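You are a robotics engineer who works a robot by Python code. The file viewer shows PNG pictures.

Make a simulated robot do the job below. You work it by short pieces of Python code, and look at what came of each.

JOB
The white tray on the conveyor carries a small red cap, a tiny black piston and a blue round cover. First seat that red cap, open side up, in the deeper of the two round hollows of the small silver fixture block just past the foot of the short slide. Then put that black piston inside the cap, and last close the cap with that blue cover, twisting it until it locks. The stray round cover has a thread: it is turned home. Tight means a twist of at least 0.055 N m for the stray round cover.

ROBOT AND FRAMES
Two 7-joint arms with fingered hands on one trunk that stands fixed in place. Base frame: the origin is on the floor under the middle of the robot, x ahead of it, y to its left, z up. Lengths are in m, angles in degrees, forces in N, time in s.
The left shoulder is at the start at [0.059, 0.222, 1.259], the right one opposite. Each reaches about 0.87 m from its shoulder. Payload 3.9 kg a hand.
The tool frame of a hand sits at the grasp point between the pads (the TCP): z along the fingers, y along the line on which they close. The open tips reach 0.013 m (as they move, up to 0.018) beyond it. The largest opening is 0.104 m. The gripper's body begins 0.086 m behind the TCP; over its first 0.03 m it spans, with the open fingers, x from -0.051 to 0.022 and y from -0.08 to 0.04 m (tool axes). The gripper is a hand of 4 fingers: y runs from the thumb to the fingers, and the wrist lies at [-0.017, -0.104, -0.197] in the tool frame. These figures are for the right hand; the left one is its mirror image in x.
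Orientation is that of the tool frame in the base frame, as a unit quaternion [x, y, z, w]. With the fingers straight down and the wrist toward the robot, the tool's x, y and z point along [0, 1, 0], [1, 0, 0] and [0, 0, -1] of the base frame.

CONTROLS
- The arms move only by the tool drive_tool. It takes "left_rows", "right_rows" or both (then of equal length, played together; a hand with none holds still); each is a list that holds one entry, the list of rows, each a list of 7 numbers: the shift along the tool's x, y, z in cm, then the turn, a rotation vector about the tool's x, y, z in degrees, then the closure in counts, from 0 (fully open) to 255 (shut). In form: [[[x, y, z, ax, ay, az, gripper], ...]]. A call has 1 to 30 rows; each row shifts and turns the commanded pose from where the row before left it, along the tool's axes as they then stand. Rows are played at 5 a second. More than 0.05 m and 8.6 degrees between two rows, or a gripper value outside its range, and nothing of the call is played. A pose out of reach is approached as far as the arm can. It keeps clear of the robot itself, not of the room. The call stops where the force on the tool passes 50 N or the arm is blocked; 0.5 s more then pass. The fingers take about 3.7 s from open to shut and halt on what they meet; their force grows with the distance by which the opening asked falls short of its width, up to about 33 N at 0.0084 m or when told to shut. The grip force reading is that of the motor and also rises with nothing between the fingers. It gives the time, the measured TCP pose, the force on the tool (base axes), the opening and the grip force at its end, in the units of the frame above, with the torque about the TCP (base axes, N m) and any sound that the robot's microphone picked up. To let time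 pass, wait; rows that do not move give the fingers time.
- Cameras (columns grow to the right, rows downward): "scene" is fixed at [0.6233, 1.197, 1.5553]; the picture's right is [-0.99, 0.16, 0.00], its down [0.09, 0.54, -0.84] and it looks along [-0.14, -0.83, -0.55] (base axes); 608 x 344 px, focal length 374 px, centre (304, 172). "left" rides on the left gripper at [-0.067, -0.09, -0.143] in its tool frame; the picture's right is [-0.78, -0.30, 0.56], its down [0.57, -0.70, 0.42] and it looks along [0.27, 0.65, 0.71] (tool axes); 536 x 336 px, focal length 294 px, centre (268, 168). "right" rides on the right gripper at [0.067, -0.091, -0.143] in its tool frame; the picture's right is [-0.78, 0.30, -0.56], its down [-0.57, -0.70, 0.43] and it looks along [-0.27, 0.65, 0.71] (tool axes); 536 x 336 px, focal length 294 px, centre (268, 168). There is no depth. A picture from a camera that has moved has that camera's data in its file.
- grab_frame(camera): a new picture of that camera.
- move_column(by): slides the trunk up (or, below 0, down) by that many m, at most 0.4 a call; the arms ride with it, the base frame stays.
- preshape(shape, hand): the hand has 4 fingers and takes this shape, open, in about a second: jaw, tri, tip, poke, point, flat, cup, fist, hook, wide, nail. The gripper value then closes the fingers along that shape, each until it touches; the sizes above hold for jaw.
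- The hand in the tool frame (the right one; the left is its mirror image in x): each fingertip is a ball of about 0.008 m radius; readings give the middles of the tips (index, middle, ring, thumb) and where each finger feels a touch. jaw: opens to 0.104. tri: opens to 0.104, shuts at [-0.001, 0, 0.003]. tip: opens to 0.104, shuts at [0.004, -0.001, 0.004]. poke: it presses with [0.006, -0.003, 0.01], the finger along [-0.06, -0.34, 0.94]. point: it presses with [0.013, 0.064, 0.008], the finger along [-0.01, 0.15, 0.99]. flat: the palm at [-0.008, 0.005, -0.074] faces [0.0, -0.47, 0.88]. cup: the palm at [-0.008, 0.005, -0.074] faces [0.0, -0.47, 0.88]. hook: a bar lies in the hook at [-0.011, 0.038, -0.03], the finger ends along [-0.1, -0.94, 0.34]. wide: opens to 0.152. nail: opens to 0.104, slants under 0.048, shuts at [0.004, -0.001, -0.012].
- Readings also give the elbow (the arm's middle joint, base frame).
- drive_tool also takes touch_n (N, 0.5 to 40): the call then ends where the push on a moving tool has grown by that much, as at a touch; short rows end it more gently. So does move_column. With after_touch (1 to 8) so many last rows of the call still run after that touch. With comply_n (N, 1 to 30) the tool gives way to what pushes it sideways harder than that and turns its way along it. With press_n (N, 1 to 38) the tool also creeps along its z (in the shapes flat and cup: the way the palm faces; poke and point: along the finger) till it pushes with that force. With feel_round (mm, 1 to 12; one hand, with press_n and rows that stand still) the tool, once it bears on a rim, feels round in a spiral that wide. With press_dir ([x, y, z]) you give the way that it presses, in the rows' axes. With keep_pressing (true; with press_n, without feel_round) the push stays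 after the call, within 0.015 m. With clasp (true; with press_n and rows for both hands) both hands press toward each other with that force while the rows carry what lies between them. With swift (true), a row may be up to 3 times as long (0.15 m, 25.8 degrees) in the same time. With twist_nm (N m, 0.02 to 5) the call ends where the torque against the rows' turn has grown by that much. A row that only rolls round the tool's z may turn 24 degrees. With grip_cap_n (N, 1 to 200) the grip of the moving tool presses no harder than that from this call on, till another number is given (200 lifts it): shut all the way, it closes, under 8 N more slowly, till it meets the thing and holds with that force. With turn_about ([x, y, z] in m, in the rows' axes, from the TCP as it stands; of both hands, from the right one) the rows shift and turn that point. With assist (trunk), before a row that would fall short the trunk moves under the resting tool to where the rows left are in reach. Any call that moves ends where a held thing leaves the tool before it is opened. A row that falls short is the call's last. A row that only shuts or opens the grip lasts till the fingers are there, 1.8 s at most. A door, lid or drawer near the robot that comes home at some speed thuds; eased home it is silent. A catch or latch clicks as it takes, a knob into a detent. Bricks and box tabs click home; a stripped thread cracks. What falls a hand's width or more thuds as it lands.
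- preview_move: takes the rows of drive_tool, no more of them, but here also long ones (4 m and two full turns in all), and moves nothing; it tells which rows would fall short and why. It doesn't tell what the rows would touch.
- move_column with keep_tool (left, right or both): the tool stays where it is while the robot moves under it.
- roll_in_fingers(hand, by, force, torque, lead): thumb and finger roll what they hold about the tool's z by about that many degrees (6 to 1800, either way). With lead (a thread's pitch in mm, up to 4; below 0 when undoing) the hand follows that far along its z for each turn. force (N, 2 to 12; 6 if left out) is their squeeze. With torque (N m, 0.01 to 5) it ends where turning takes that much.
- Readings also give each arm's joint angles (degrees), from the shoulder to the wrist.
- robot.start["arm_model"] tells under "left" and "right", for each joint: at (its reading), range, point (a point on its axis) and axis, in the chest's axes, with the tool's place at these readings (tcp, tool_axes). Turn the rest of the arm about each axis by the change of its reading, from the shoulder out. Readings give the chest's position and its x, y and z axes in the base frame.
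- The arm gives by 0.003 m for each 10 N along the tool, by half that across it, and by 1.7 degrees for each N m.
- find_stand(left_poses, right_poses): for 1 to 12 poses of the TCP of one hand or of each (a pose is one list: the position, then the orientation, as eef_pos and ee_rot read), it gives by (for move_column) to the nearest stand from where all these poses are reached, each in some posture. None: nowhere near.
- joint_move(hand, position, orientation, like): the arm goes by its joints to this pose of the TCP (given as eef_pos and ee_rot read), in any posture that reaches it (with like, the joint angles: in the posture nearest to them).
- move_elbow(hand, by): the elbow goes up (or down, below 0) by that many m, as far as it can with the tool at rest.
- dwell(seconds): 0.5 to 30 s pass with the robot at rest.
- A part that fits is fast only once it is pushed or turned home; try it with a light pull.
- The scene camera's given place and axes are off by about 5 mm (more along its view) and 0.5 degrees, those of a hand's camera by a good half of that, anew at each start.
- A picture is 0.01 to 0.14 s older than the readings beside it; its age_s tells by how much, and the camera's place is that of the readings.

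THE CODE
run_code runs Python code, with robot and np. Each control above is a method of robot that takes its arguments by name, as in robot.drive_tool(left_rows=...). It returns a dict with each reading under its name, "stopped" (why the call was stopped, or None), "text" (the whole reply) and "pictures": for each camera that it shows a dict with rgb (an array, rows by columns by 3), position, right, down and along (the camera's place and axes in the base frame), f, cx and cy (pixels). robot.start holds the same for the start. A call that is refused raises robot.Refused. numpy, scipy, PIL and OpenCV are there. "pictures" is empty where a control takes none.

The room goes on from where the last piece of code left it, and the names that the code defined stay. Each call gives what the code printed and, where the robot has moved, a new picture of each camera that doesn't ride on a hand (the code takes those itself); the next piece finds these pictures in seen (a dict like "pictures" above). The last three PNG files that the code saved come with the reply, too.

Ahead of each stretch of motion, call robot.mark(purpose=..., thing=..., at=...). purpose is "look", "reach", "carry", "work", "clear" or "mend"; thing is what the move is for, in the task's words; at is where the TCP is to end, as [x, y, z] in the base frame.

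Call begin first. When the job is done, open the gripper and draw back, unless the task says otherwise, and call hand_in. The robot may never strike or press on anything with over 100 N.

Request:
begin()

```text
The code runs in /workdir/runs/start0.
time: 0.0
left_eef_pos: [0.3582, 0.4904, 1.2703]
left_ee_rot: [0.707, 0.707, 0.0, 0.001]
left_contact_force: [0.0, -0.6, 0.1]
left_moment: [0.01, -0.02, 0.0]
left_finger_gap: 0.1032
left_gripper_force: 0.1
left_shape: jaw
left_fingertips: [[-0.0114, 0.0587, 0.0034], [0.0107, 0.0598, 0.0049], [0.0352, 0.0605, 0.0007], [-0.0002, -0.0595, 0.0006]]
left_joint angles: [-31.4, 74.5, 74.0, 124.2, 95.5, -96.3, 14.7]
left_elbow: [-0.0008, 0.5033, 1.2219]
right_eef_pos: [0.5197, 0.0107, 1.2663]
right_ee_rot: [0.707, 0.707, 0.0, -0.001]
right_contact_force: [0.0, 1.1, 1.2]
right_moment: [0.03, 0.01, -0.01]
right_finger_gap: 0.1037
right_gripper_force: 0.0
right_shape: jaw
right_fingertips: [[0.0126, 0.0595, 0.0031], [-0.0111, 0.0597, 0.0037], [-0.0348, 0.0588, 0.0004], [0.0004, -0.06, 0.0006]]
right_joint angles: [105.3, 52.5, -65.5, 96.0, -99.8, 90.8, -113.9]
right_elbow: [0.3277, -0.3305, 1.4002]
trunk travel left (down, up): [-0.709, 0.231]
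chest position: [0.0006, 0.001, 1.2566]
chest axes: [[1.0, 0.0004, -0.0001], [-0.0004, 1.0, -0.0001], [0.0001, 0.0001, 1.0]]
at 0 s; pictures: scene
```

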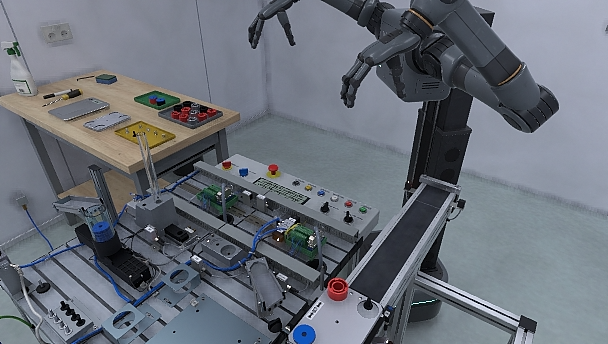

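```python
from PIL import Image
import json
print(robot.start.keys())
print(robot.start['arm_model'])
P={}
for c in ['scene','left','right']:
    r=robot.grab_frame(camera=c)
    p=r['pictures'][c]; P[c]=p
    print(c,{k:v for k,v in p.items() if k!='rgb'})
    im=Image.fromarray(p['rgb'])
    im.resize((im.width*3,im.height*3),Image.LANCZOS).save(c+'.png')
```

```text
dict_keys(['stopped', 'text', 'time', 'left_eef_pos', 'left_ee_rot', 'left_contact_force', 'left_moment', 'left_finger_gap', 'left_gripper_force', 'left_shape', 'left_fingertips', 'left_joint angles', 'left_elbow', 'right_eef_pos', 'right_ee_rot', 'right_contact_force', 'right_moment', 'right_finger_gap', 'right_gripper_force', 'right_shape', 'right_fingertips', 'right_joint angles', 'right_elbow', 'trunk travel left (down, up)', 'chest position', 'chest axes', 'pictures', 'arm_model'])
{'left': {'at': [-31.44, 74.49, 74.03, 124.22, 95.48, -96.32, 14.68], 'range': [[-66.0, 170.0], [-23.0, 147.0], [-147.0, 147.0], [2.0, 144.0], [-164.0, 164.0], [-115.0, 115.0], [-172.0, 172.0]], 'point': [[0.0698, 0.1534, 0.0001], [0.0591, 0.222, 0.003], [0.0347, 0.3035, -0.0136], [-0.0028, 0.5038, -0.0323], [0.0778, 0.5051, 0.047], [0.2528, 0.5062, 0.2109], [0.2859, 0.5062, 0.167]], 'axis': [[0.0, -0.9553, -0.2957], [0.8532, 0.1542, -0.4982], [0.2818, -0.9401, 0.1916], [0.6995, 0.0647, -0.7117], [-0.7015, 0.2521, -0.6666], [-0.2025, -0.9673, -0.1527], [-0.6019, 0.0, 0.7986]], 'slides': [False, False, False, False, False, False, False], 'tcp': [0.3573, 0.4894, 0.0144], 'tool_axes': [[0.0001, 1.0, 0.0001], [1.0, -0.0001, 0.0001], [0.0001, 0.0001, -1.0]]}, 'right': {'at': [105.29, 52.55, -65.45, 96.0, -99.84, 90.84, -113.87], 'range': [[-66.0, 170.0], [-23.0, 147.0], [-147.0, 147.0], [2.0, 144.0], [-164.0, 164.0], [-115.0, 115.0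], [-172.0, 172.0]], 'point': [[0.0698, -0.1537, 0.0001], [0.0896, -0.2156, 0.0249], [0.1579, -0.258, 0.0575], [0.329, -0.3312, 0.1426], [0.3877, -0.2433, 0.1825], [0.4154, -0.0064, 0.2079], [0.4485, -0.0064, 0.1639]], 'axis': [[0.0, -0.9554, 0.2954], [0.2639, -0.2849, -0.9215], [0.7866, -0.4894, 0.3766], [-0.472, -0.0832, 0.8777], [0.3138, 0.9145, 0.2555], [-0.7311, 0.4044, -0.5496], [0.6012, 0.001, -0.7991]], 'slides': [False, False, False, False, False, False, False], 'tcp': [0.5197, 0.0106, 0.0113], 'tool_axes': [[-0.0009, 1.0, 0.0005], [1.0, 0.0009, -0.0008], [-0.0008, 0.0005, -1.0]]}}
scene {'position': array([0.6233, 1.197 , 1.5553]), 'right': array([-0.9866,  0.1632,  0.    ]), 'down': array([ 0.0891,  0.5386, -0.8379]), 'along': array([-0.1367, -0.8266, -0.5459]), 'f': 373.8, 'cx': 304.0, 'cy': 172.0, 'age_s': 0.053}
left {'position': array([0.2664, 0.4237, 1.4137]), 'right': array([-0.2957, -0.7763, -0.5567]), 'down': array([-0.7015,  0.5721, -0.4251]), 'along': array([ 0.6484,  0.2649, -0.7138]), 'f': 294.1, 'cx': 268.0, 'cy': 168.0, 'age_s': 0.047}
right {'position': array([0.429 , 0.0773, 1.4113]), 'right': array([ 0.2984, -0.7749,  0.5572]), 'down': array([-0.7003, -0.5744, -0.4238]), 'along': array([ 0.6485, -0.2638, -0.7141]), 'f': 294.1, 'cx': 268.0, 'cy': 168.0, 'age_s': 0.046}
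at 0 s; pictures: scene.png, left.png, right.png
```

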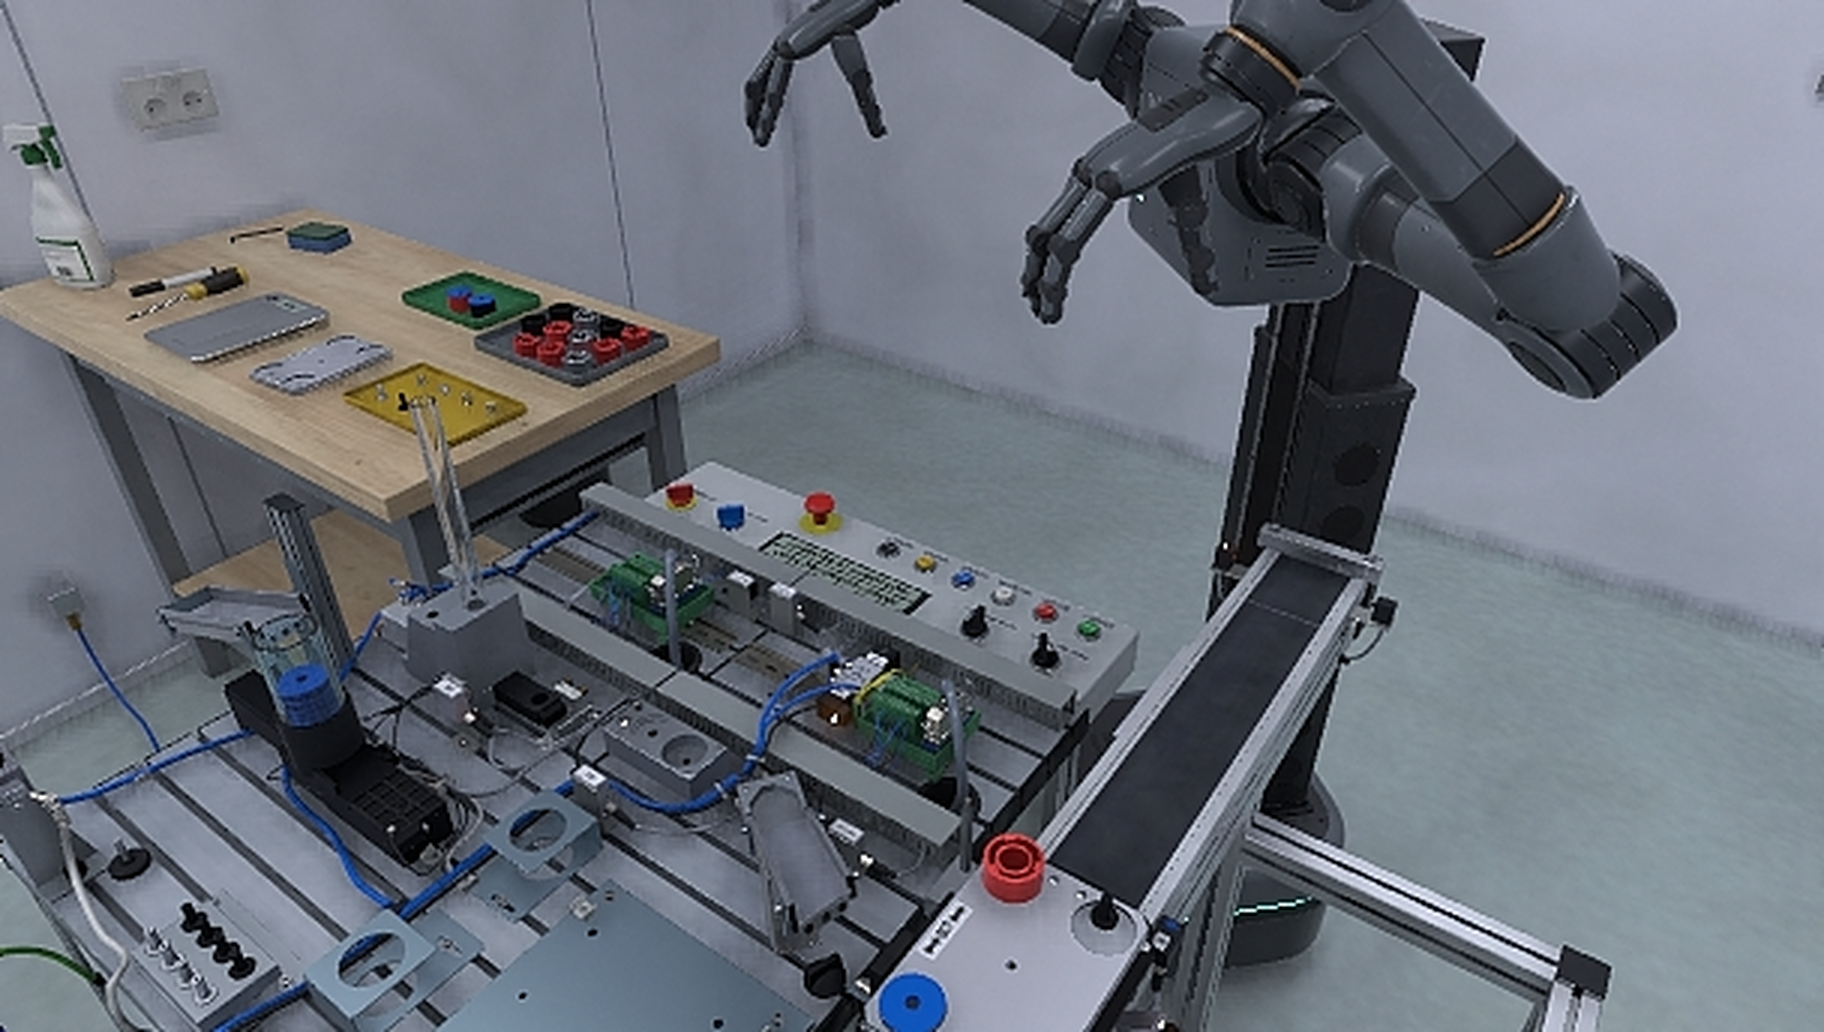

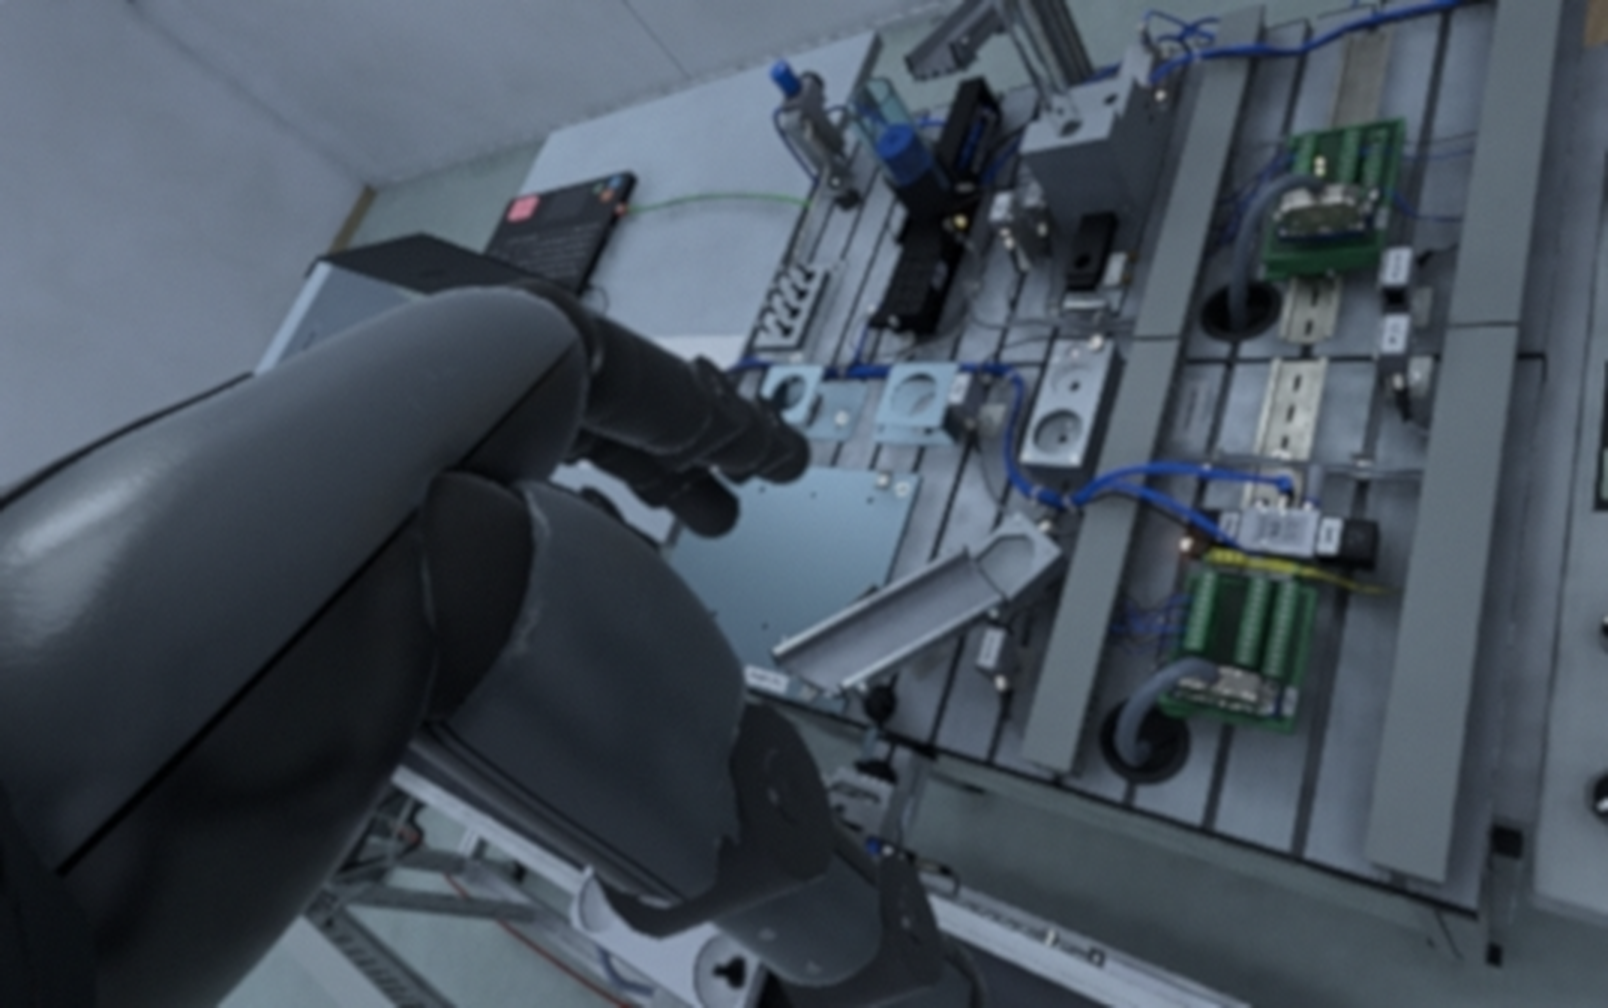

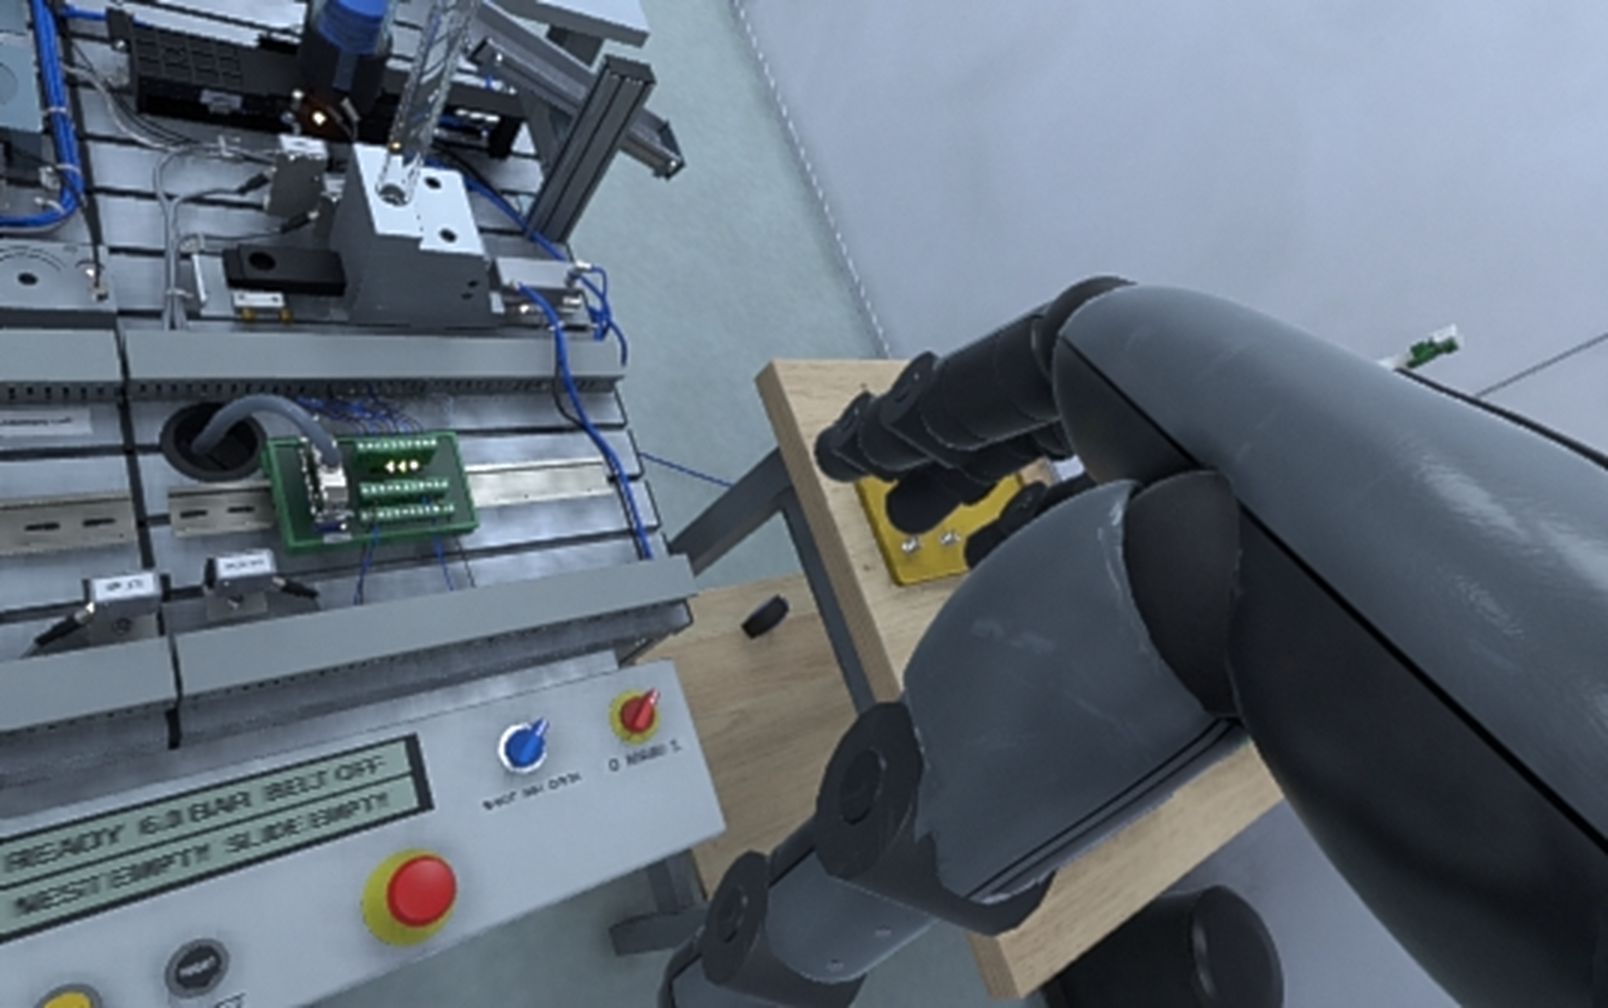

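```python
from PIL import ImageDraw
from scipy.spatial.transform import Rotation as R
import cv2
def zoom(p,box,s,name,grid=10,marks=None,gain=1.0):
    x0,y0,x1,y1=box
    a=p['rgb'].astype(float)
    if gain!=1.0: a=255*(a/255)**(1/gain)
    im=Image.fromarray(a.clip(0,255).astype(np.uint8)).crop(box).resize(((x1-x0)*s,(y1-y0)*s),Image.BICUBIC)
    d=ImageDraw.Draw(im)
    if grid:
        for x in range((x0//grid+1)*grid,x1,grid):
            d.line([((x-x0)*s,0),((x-x0)*s,8)],fill=(255,255,0)); d.text(((x-x0)*s+2,8),str(x),fill=(255,255,0))
        for y in range((y0//grid+1)*grid,y1,grid):
            d.line([(0,(y-y0)*s),(8,(y-y0)*s)],fill=(255,255,0)); d.text((10,(y-y0)*s-5),str(y),fill=(255,255,0))
    if marks is not None:
        for m in marks:
            u,v=(m[0]-x0)*s,(m[1]-y0)*s
            col=m[2] if len(m)>2 else (0,255,0)
            d.ellipse([u-1.5,v-1.5,u+1.5,v+1.5],fill=col)
    im.save(name)
def ray(p,u,v):
    d=p['along']+p['right']*(u-p['cx'])/p['f']+p['down']*(v-p['cy'])/p['f']
    return np.array(p['position']),d/np.linalg.norm(d)
def proj(p,X):
    d=np.array(X)-p['position']; z=d@p['along']
    return np.stack([p['cx']+p['f']*(d@p['right'])/z,p['cy']+p['f']*(d@p['down'])/z],-1)
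def atz(p,u,v,z):
    o,d=ray(p,u,v); return o+d*(z-o[2])/d[2]
def tri(*obs):
    A=np.zeros((3,3));b=np.zeros(3)
    for p,u,v in obs:
        o,d=ray(p,u,v);M=np.eye(3)-np.outer(d,d);A+=M;b+=M@o
    X=np.linalg.solve(A,b)
    return X,[np.round(proj(p,X)-[u,v],2) for p,u,v in obs]
np.set_printoptions(precision=4,suppress=True)
zoom(P['scene'],(280,260,400,344),12,'a.png')
zoom(P['scene'],(180,215,300,320),11,'b.png')
zoom(P['left'],(310,95,400,195),11,'c.png')
```

```text
at 0 s; pictures: a.png, b.png, c.png
```

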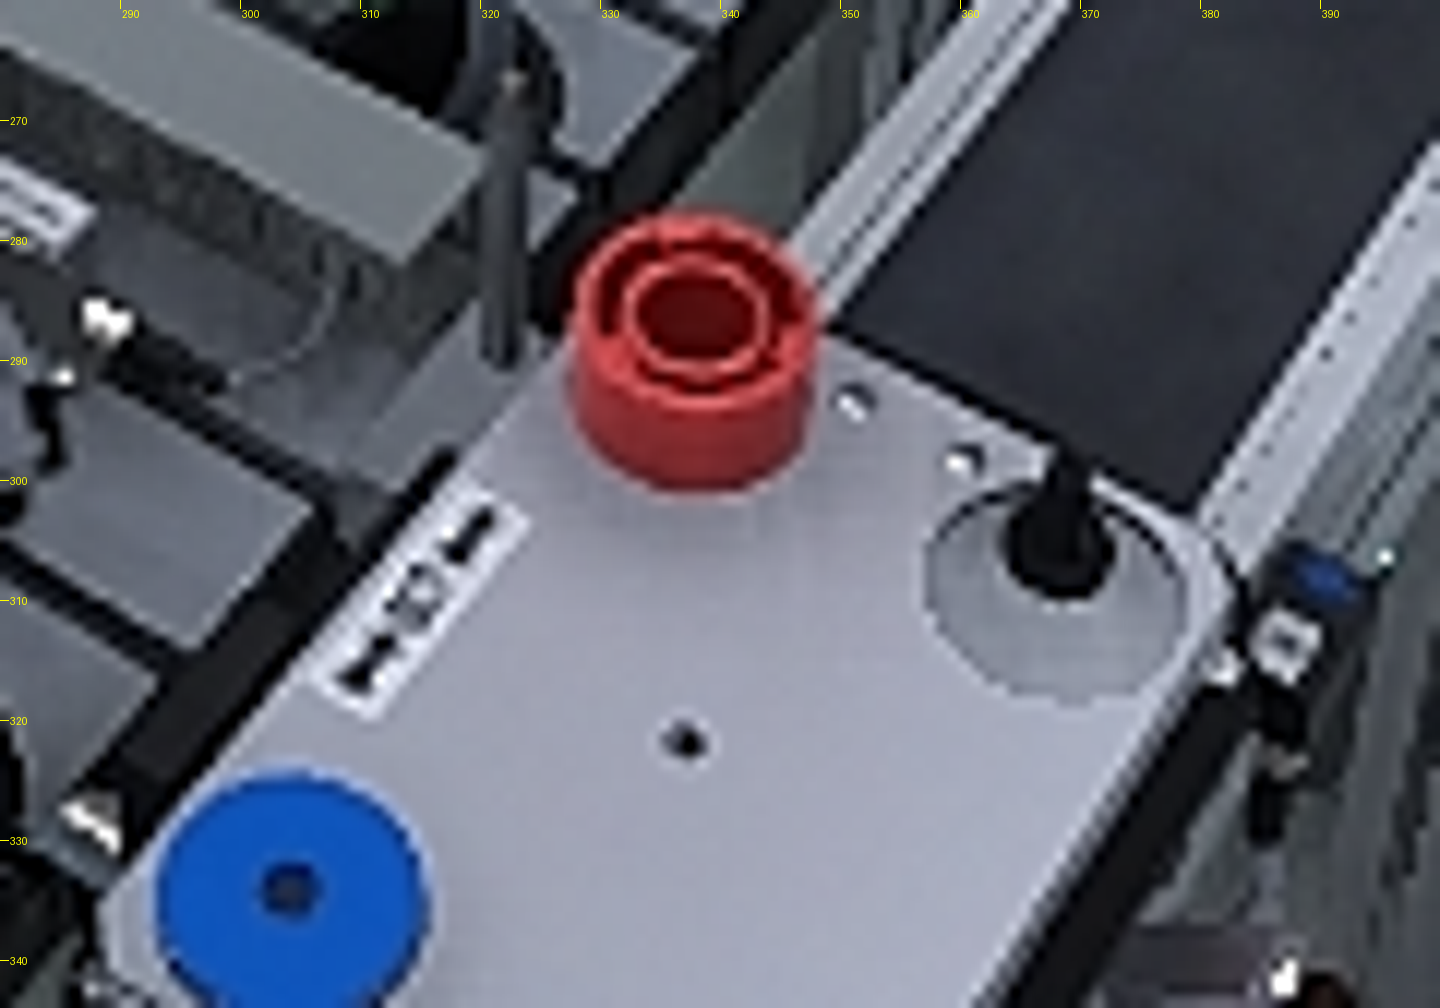

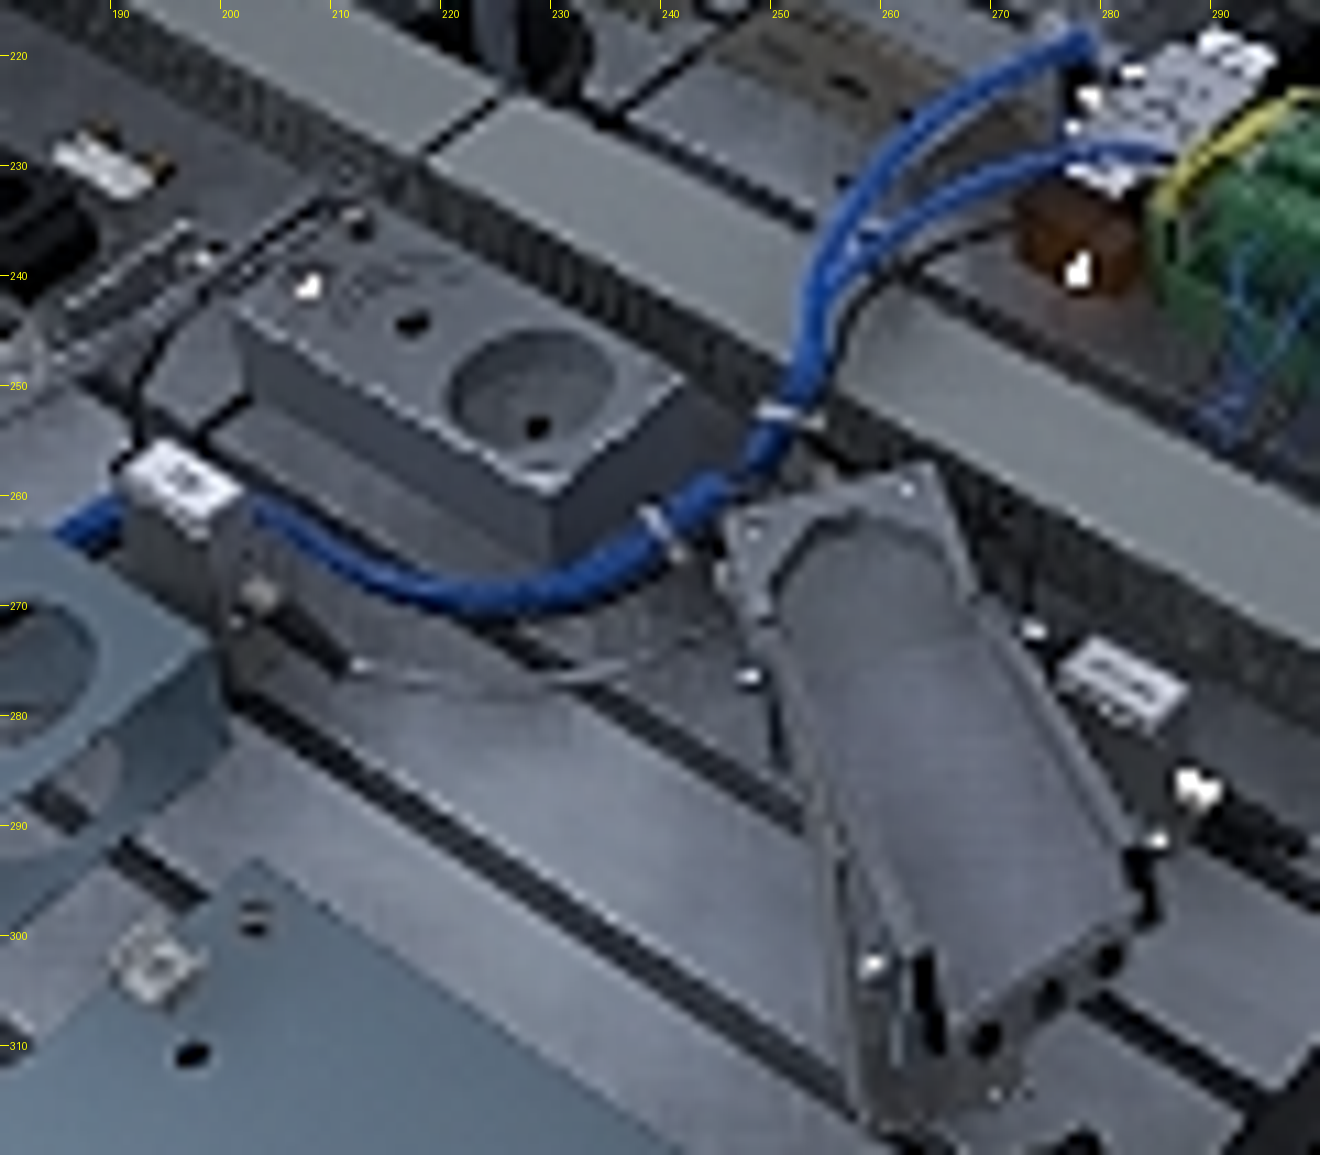

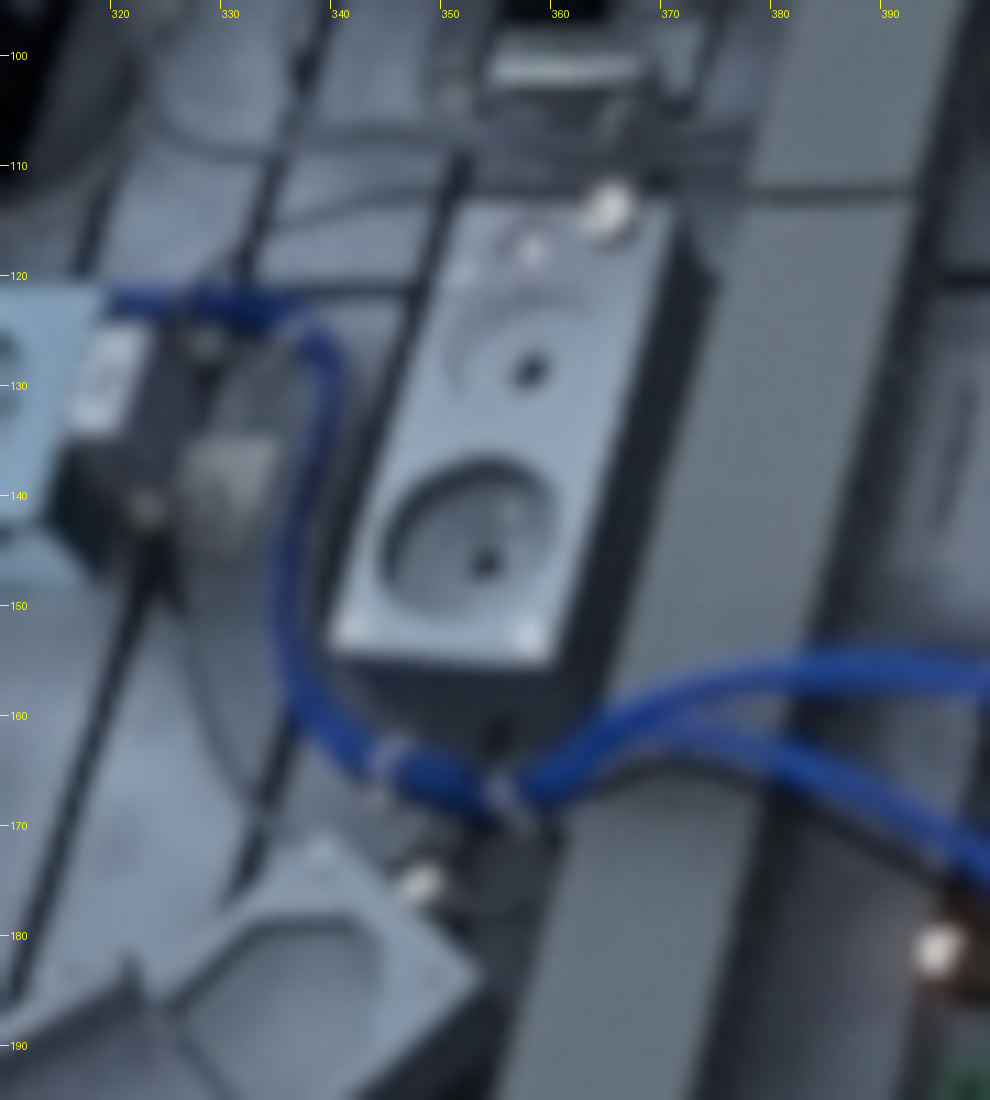

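```python
S,L,Rr=P['scene'],P['left'],P['right']
print('deep hole',tri((S,180+538/11,215+427/11),(L,310+486/11,95+564/11)))
print('deep rim',tri((S,180+531/11,215+389/11),(L,310+469/11,95+537/11)))
print('shallow hole',tri((S,180+412/11,215+324/11),(L,310+529/11,95+372/11),(Rr,27/3,278/3)))
print('corner',tri((S,180+548/11,215+493/11),(L,310+329/11,95+654/11)))
print('corner',tri((S,180+685/11,215+378/11),(L,310+553/11,95+665/11)))
print('corner',tri((S,180+232/11,215+310/11),(L,310+460/11,95+200/11)))
zoom(L,(170,270,280,336),12,'a.png',gain=1.3)
zoom(Rr,(0,60,80,130),12,'b.png')
zoom(S,(130,80,240,150),12,'c.png')
```

```text
deep hole (array([0.7104, 0.4218, 0.7963]), [array([-1.04, -0.77]), array([0.22, 1.48])])
deep rim (array([0.7105, 0.4211, 0.8087]), [array([-0.94, -0.7 ]), array([0.21, 1.34])])
shallow hole (array([0.741 , 0.3894, 0.8059]), [array([-0.85, -0.75]), array([0.08, 1.36]), array([0.17, 0.12])])
corner (array([0.7056, 0.4601, 0.8105]), [array([-0.77, -0.54]), array([0.16, 1.05])])
corner (array([0.6717, 0.4227, 0.8071]), [array([-0.76, -0.52]), array([0.16, 1.1 ])])
corner (array([0.7882, 0.3785, 0.8102]), [array([-1.51, -1.34]), array([0.36, 2.24])])
at 0 s; pictures: a.png, b.png, c.png
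```

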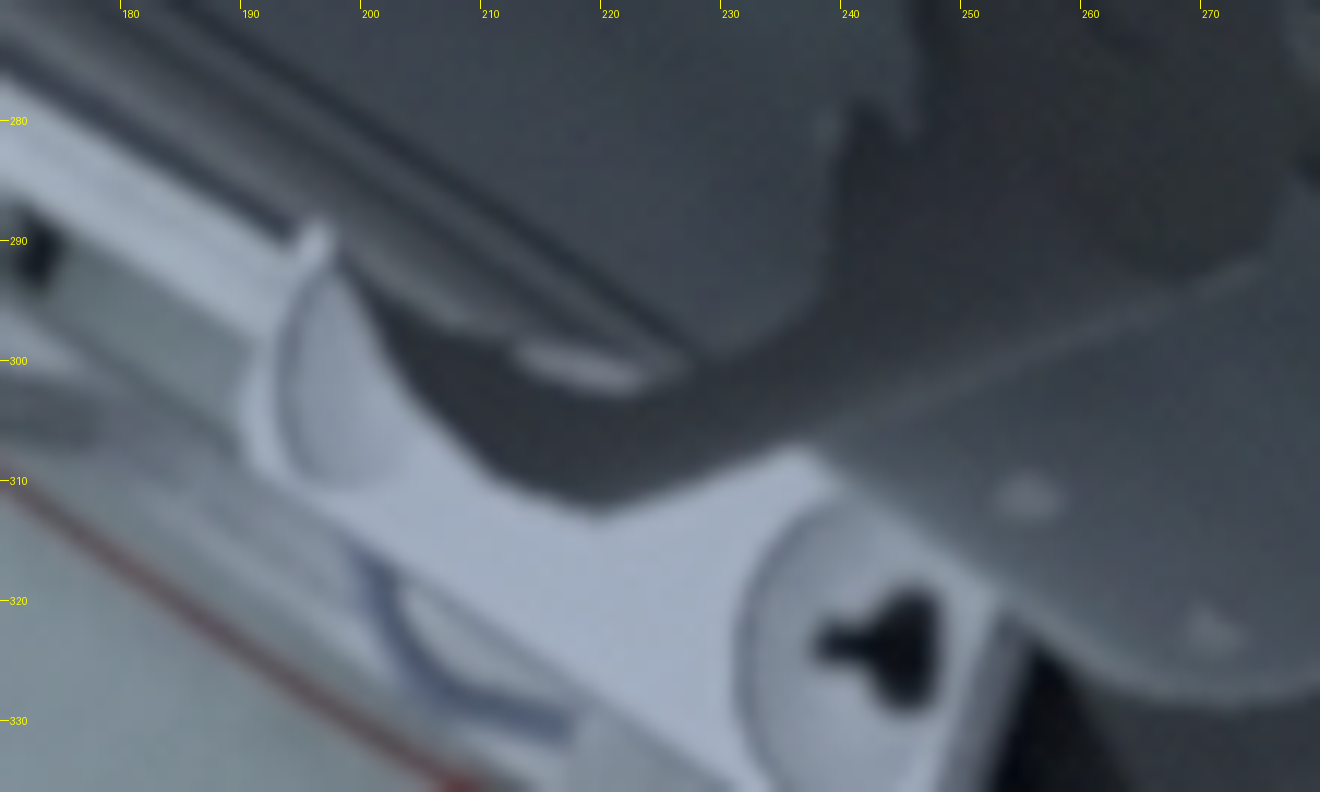

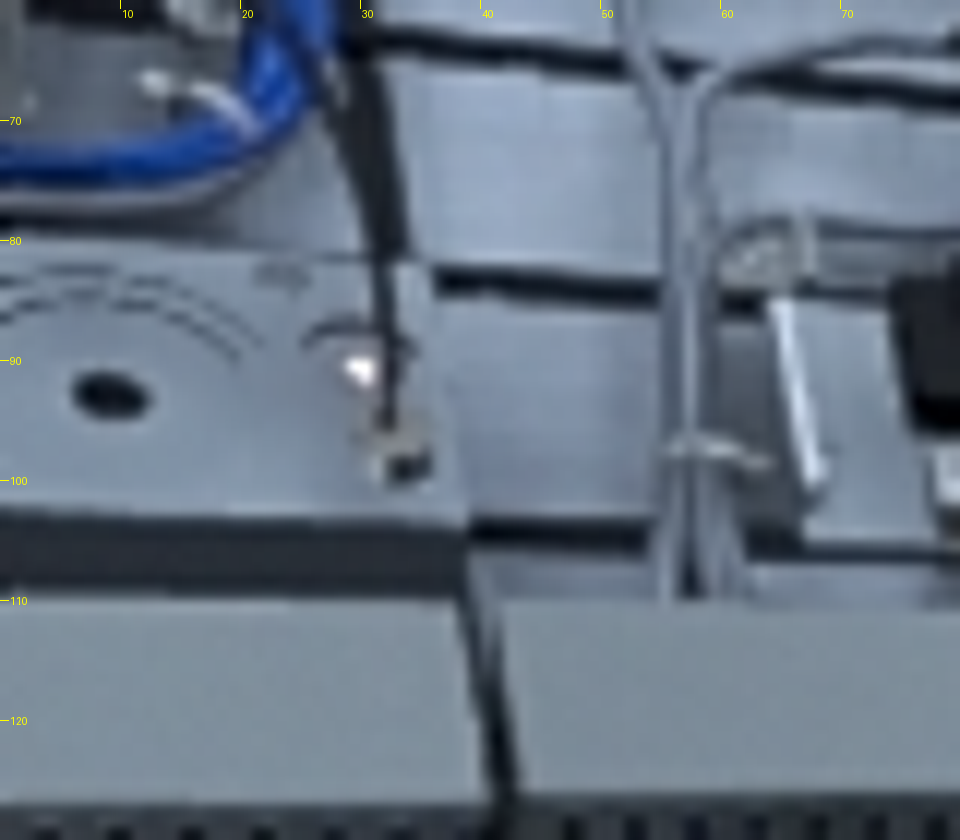

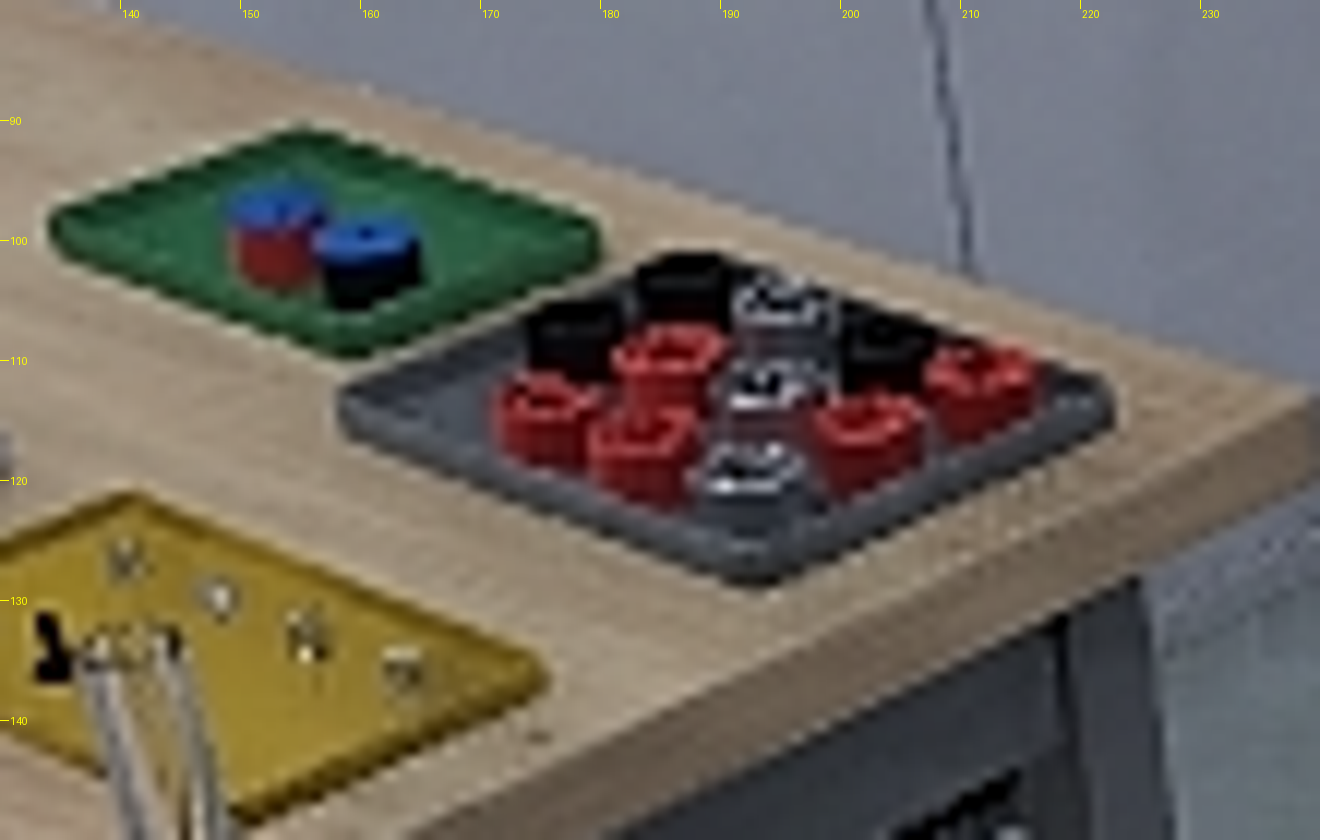

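```python
print('piston top',tri((S,280+1066/12,260+458/12),(L,170+822/12,270+646/12)))
print('piston disc',tri((S,280+1060/12,260+548/12),(L,170+905/12,270+652/12)))
X,_=tri((S,280+1060/12,260+548/12),(L,170+905/12,270+652/12))
for z in [X[2]-0.004,X[2],X[2]+0.02]:
    print(z)
    for n,(u,v,w) in dict(cap=(697,311,246),pocket=(1056,592,266),cover=(291,893,274)).items():
        c=atz(S,280+u/12,260+v/12,z); print(n,c,w/12*((c-S['position'])@S['along'])/S['f'])
c=np.array([0.7105,0.4211,0.8087]); print('hollow', (615-446)/11*((c-S['position'])@S['along'])/S['f'])
```

```text
piston top (array([0.4238, 0.7548, 0.9608]), [array([0.14, 0.06]), array([ 0.02, -0.16])])
piston disc (array([0.4237, 0.7559, 0.9399]), [array([-0.16, -0.01]), array([-0.02,  0.21])])
0.9358834271280552
cap [0.4691 0.6964 0.9359] 0.042394827526883616
pocket [0.4253 0.7611 0.9359] 0.04302305963519663
cover [0.5562 0.7937 0.9359] 0.0415789781917448
0.9398834271280552
cap [0.4701 0.6996 0.9399] 0.04212105488737984
pocket [0.4266 0.7639 0.9399] 0.04274523006770076
cover [0.5566 0.7963 0.9399] 0.04131047405405948
0.9598834271280552
cap [0.475  0.7158 0.9599] 0.04075219168986097
pocket [0.433  0.778  0.9599] 0.04135608223022141
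cover [0.5588 0.8093 0.9599] 0.03996795336563285
hollow 0.04262228006225984
at 0 s; pictures: none, as the robot has not moved
```

```python
R0=R.from_matrix(np.array([[0,1,0],[1,0,0],[0,0,-1.]]).T)
def Rdown(yaw): return R.from_euler('z',yaw,degrees=True)*R0
def pose(p,yaw): return list(map(float,p))+list(map(float,Rdown(yaw).as_quat()))
for name,p in dict(cap=(0.475,0.716,0.96),pis=(0.424,0.755,0.96),cov=(0.557,0.80,0.95),fix=(0.71,0.421,0.825)).items():
    for yaw in [-60,-30,0,20,45,70,90,120]:
        r=robot.find_stand(left_poses=[pose(p,yaw)])
        print(name,yaw,r['text'][:160].replace('\n',' | '))
```

```text
cap -60 by: None
cap -30 by: None
cap 0 by: -0.1
cap 20 by: -0.1
cap 45 by: -0.1
cap 70 by: -0.1
cap 90 by: -0.1
cap 120 by: -0.1
pis -60 by: None
pis -30 by: None
pis 0 by: -0.1
pis 20 by: -0.1
pis 45 by: -0.1
pis 70 by: -0.1
pis 90 by: -0.1
pis 120 by: -0.1
cov -60 by: None
cov -30 by: None
cov 0 by: None
cov 20 by: None
cov 45 by: None
cov 70 by: None
cov 90 by: None
cov 120 by: None
fix -60 by: None
fix -30 by: None
fix 0 by: -0.2
fix 20 by: -0.2
fix 45 by: -0.2
fix 70 by: -0.2
fix 90 by: None
fix 120 by: None
at 0 s; pictures: scene
```

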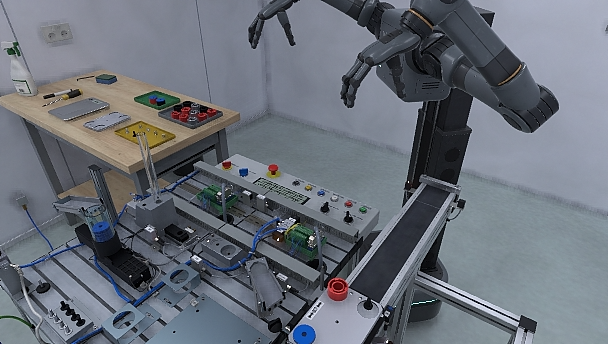

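```python
from scipy.optimize import least_squares
AM=robot.start['arm_model']['left']
q0=np.array(AM['at']);PT=np.array(AM['point']);AX=np.array(AM['axis']);AX/=np.linalg.norm(AX,axis=1)[:,None]
RG=np.array(AM['range']);TCP0=np.array(AM['tcp']);TA0=np.array(AM['tool_axes']).T
def fk(q,chest=(0.0006,0.001,1.2566)):
    Rm=np.eye(3);t=np.zeros(3);pts=[]
    for i in range(7):
        pts.append(Rm@PT[i]+t+chest)
        Ri=R.from_rotvec(AX[i]*np.radians(q[i]-q0[i])).as_matrix()
        t=Rm@(PT[i]-Ri@PT[i])+t; Rm=Rm@Ri
    return Rm@TCP0+t+chest,Rm@TA0,np.array(pts)
def ik(p,Rt,qi,cz,reg=1e-5,m=1):
    ch=np.array([0.0006,0.001,cz])
    def f(q):
        a,b,_=fk(q,ch)
        return np.r_[a-p,0.2*R.from_matrix(b@Rt.as_matrix().T).as_rotvec(),reg*(q-qi)]
    s=least_squares(f,np.clip(qi,RG[:,0]+m+.1,RG[:,1]-m-.1),bounds=(RG[:,0]+m,RG[:,1]-m))
    return s.x,np.linalg.norm(s.fun[:3]),np.degrees(np.linalg.norm(s.fun[3:6])/0.2)
print(np.linalg.norm(np.diff(PT,axis=0),axis=1))
for cz in [1.2,1.15,1.1,1.05,1.0]:
  for yaw in [35,50,65]:
    q,e,a=ik(np.array([0.557,0.80,0.95]),Rdown(yaw),q0,cz)
    print(cz,yaw,np.round(q),round(e,4),round(a,2))
```

```text
[0.0695 0.0867 0.2046 0.1131 0.2398 0.055 ]
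1.2 35 [ 54.  70. -51.  21.  91. -47.  -6.] 0.0055 1.5
1.2 50 [ 56.  69. -57.  21.  81. -47.  17.] 0.0005 0.14
1.2 65 [ 56.  66. -54.  21.  66. -51.  39.] 0.0002 0.05
1.15 35 [ 60.  73. -53.  21.  90. -52.  -6.] 0.0038 1.07
1.15 50 [ 54.  68. -27.  23.  56. -57.  15.] 0.0001 0.02
1.15 65 [ 55.  66. -29.  24.  45. -60.  35.] 0.0001 0.02
1.1 35 [ 66.  75. -57.  21.  90. -56.  -6.] 0.004 1.17
1.1 50 [ 61.  71. -35.  23.  60. -60.  14.] 0.0001 0.03
1.1 65 [ 61.  68. -34.  23.  48. -64.  33.] 0.0001 0.02
1.05 35 [ 73.  77. -62.  21.  91. -59.  -5.] 0.0059 1.79
1.05 50 [ 76.  75. -71.  21.  86. -59.  14.] 0.0014 0.41
1.05 65 [ 77.  73. -78.  21.  80. -62.  34.] 0.0007 0.2
1.0 35 [ 81.  78. -68.  21.  91. -62.  -5.] 0.0095 2.91
1.0 50 [ 84.  77. -80.  21.  89. -62.  14.] 0.0051 1.55
1.0 65 [ 86.  74. -92.  21.  88. -63.  33.] 0.0043 1.32
at 0 s; pictures: none, as the robot has not moved
```

```python
def Rt(yaw,lean=0,side=0):
    # lean>0: fingers point outward (along tool +y)
    return Rdown(yaw)*R.from_euler('x',-lean,degrees=True)*R.from_euler('y',side,degrees=True)
print(Rt(0,10).as_matrix())
def pose2(p,Rr_): return list(map(float,p))+list(map(float,Rr_.as_quat()))
for lean in [0,3,6,10,15]:
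    out=[]
    for yaw in [20,35,45,55,65,80]:
        r=robot.find_stand(left_poses=[pose2((0.557,0.80,0.95),Rt(yaw,lean))])
        q,e,a=ik(np.array([0.557,0.80,0.95]),Rt(yaw,lean),np.array([50,60,-20,60,50,-60,15.]),1.07)
        out.append((yaw,r['by'],int(q[3])))
    print(lean,out)
for cz in [1.1,1.05,1.0]:
  for yaw in [-30,-15,0,15,30,45,60,75,90]:
    q,e,a=ik(np.array([0.71,0.421,0.825]),Rdown(yaw),np.array([50,60,-20,60,50,-60,15.]),cz)
    print(cz,yaw,np.round(q),round(e,4),round(a,2), fk(q,(0,0,cz))[2][3])
```

```text
[[ 0.      0.9848  0.1736]
 [ 1.      0.      0.    ]
 [ 0.      0.1736 -0.9848]]
0 [(20, None, 20), (35, None, 20), (45, None, 20), (55, None, 20), (65, None, 20), (80, None, 20)]
3 [(20, None, 20), (35, None, 20), (45, None, 33), (55, None, 36), (65, None, 34), (80, None, 20)]
6 [(20, None, 20), (35, None, 36), (45, None, 42), (55, None, 44), (65, None, 43), (80, None, 33)]
10 [(20, None, 21), (35, None, 46), (45, None, 51), (55, None, 52), (65, None, 50), (80, None, 42)]
15 [(20, None, 40), (35, None, 55), (45, None, 58), (55, None, 59), (65, None, 57), (80, None, 49)]
1.1 -30 [ 46.  49. -19.  57.  72. -68. -32.] 0.0 0.0 [0.2851 0.4039 1.0021]
1.1 -15 [ 41.  52. -23.  68.  64. -62.  -9.] 0.0 0.0 [0.2643 0.4197 0.9936]
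1.1 0 [ 39.  53. -25.  73.  52. -61.  14.] 0.0 0.0 [0.2551 0.4238 0.9868]
1.1 15 [ 38.  51. -26.  76.  40. -65.  34.] 0.0 0.0 [0.256  0.4172 0.9774]
1.1 30 [ 39.  48. -27.  75.  30. -71.  50.] 0.0 0.0 [0.2647 0.4043 0.9705]
1.1 45 [ 42.  44. -29.  71.  23. -79.  64.] 0.0 0.0 [0.2792 0.3877 0.9692]
1.1 60 [ 46.  41. -31.  65.  18. -86.  77.] 0.0 0.0 [0.2979 0.3677 0.9739]
1.1 75 [ 52.  37. -33.  56.  17. -92.  89.] 0.0 0.0 [0.3194 0.3434 0.9856]
1.1 90 [ 59.  32. -37.  42.  19. -96. 100.] 0.0 0.0 [0.3436 0.3116 1.0074]
1.05 -30 [ 49.  52. -18.  60.  73. -72. -29.] 0.0 0.0 [0.287  0.4108 0.9691]
1.05 -15 [ 44.  55. -21.  70.  65. -67.  -7.] 0.0 0.0 [0.2678 0.4256 0.9609]
1.05 0 [ 42.  55. -24.  76.  54. -66.  14.] 0.0 0.0 [0.2595 0.4297 0.9547]
1.05 15 [ 41.  54. -25.  78.  43. -70.  33.] 0.0 0.0 [0.2614 0.4239 0.9465]
1.05 30 [ 42.  50. -26.  77.  33. -77.  49.] 0.0 0.0 [0.271  0.4112 0.9398]
1.05 45 [ 45.  47. -27.  74.  25. -84.  63.] 0.0 0.0 [0.2859 0.3941 0.9378]
1.05 60 [ 49.  43. -29.  68.  20. -91.  75.] 0.0 0.0 [0.3042 0.3735 0.9418]
1.05 75 [ 54.  39. -32.  59.  18. -98.  86.] 0.0 0.0 [0.3247 0.3491 0.9526]
1.05 90 [  61.   34.  -35.   46.   19. -102.   97.] 0.0 0.0 [0.3467 0.319  0.973 ]
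1.0 -30 [ 52.  53. -17.  61.  73. -77. -27.] 0.0 0.0 [0.2925 0.4132 0.9388]
1.0 -15 [ 48.  56. -20.  71.  66. -72.  -6.] 0.0 0.0 [0.2744 0.4277 0.93  ]
1.0 0 [ 45.  57. -23.  77.  56. -71.  14.] 0.0 0.0 [0.2667 0.4321 0.9241]
1.0 15 [ 45.  56. -24.  79.  45. -75.  32.] 0.0 0.0 [0.2692 0.427  0.9169]
1.0 30 [ 46.  53. -25.  79.  36. -81.  48.] 0.0 0.0 [0.2793 0.4147 0.9109]
1.0 45 [ 49.  49. -27.  75.  28. -89.  61.] 0.0 0.0 [0.2945 0.3973 0.909 ]
1.0 60 [ 53.  45. -29.  69.  22. -96.  73.] 0.0 0.0 [0.3125 0.376  0.9127]
1.0 75 [  58.   40.  -31.   60.   19. -102.   84.] 0.0 0.0 [0.332  0.3512 0.9234]
1.0 90 [  65.   36.  -34.   47.   19. -106.   95.] 0.0 0.0 [0.3521 0.3212 0.9437]
at 0 s; pictures: scene
```

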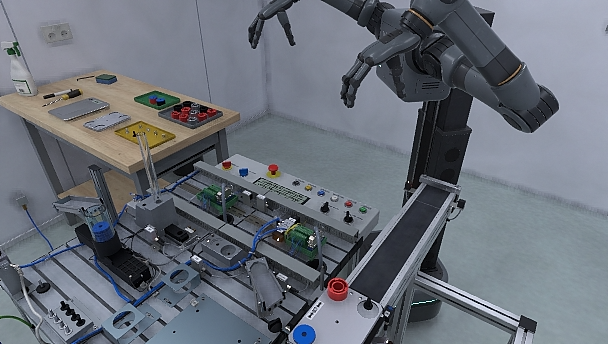

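```python
last=robot.start
def cur(r=None):
    r=r or last
    return np.array(r['left_eef_pos']),R.from_quat(r['left_ee_rot'])
def rows_from(poses,start,grips):
    p,Q=start;rows=[]
    for (p2,Q2),g in zip(poses,grips):
        rows.append([*map(float,Q.inv().apply(p2-p)*100),*map(float,(Q.inv()*Q2).as_rotvec(degrees=True)),float(g)])
        p,Q=p2,Q2
    return rows
for p,Q in [((0.557,0.80,0.95),Rt(55,0)),((0.557,0.80,0.95),Rt(55,5)),((0.557,0.80,0.95),Rt(55,10)),((0.557,0.80,1.06),Rt(55,0)),((0.557,0.80,1.10),Rt(55,0)),((0.557,0.80,1.10),Rt(55,4)),((0.475,0.716,1.1),Rt(50,0))]:
    r=robot.preview_move(left_rows=[rows_from([(np.array(p),Q)],cur(),[0])])
    print(p,r['text'])
```

```text
(0.557, 0.8, 0.95) left hand would fall short: row 1 (row 1: the arm is stretched; short by 0.009 m and 1.0 degrees; the last pose is in reach with the trunk moved by -0.05 m; with assist the robot looks for a place from which the rows are in reach)
left fingertips at the last pose, as now bent (base frame): [[0.599, 0.841, 0.947], [0.581, 0.855, 0.946], [0.562, 0.869, 0.95], [0.521, 0.751, 0.949]]
(0.557, 0.8, 0.95) every row is in reach
left fingertips at the last pose, as now bent (base frame): [[0.599, 0.841, 0.952], [0.581, 0.855, 0.951], [0.561, 0.869, 0.955], [0.522, 0.751, 0.944]]
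(0.557, 0.8, 0.95) every row is in reach
left fingertips at the last pose, as now bent (base frame): [[0.599, 0.841, 0.957], [0.581, 0.855, 0.957], [0.561, 0.868, 0.961], [0.522, 0.751, 0.939]]
(0.557, 0.8, 1.06) every row is in reach
left fingertips at the last pose, as now bent (base frame): [[0.6, 0.841, 1.057], [0.581, 0.855, 1.056], [0.562, 0.869, 1.06], [0.522, 0.75, 1.059]]
(0.557, 0.8, 1.1) every row is in reach
left fingertips at the last pose, as now bent (base frame): [[0.6, 0.841, 1.097], [0.581, 0.855, 1.096], [0.562, 0.869, 1.1], [0.522, 0.75, 1.099]]
(0.557, 0.8, 1.1) every row is in reach
left fingertips at the last pose, as now bent (base frame): [[0.6, 0.841, 1.101], [0.582, 0.855, 1.1], [0.562, 0.868, 1.104], [0.522, 0.75, 1.095]]
(0.475, 0.716, 1.1) every row is in reach
left fingertips at the last pose, as now bent (base frame): [[0.521, 0.753, 1.097], [0.504, 0.768, 1.096], [0.486, 0.784, 1.1], [0.435, 0.669, 1.099]]
at 0 s; pictures: scene
```

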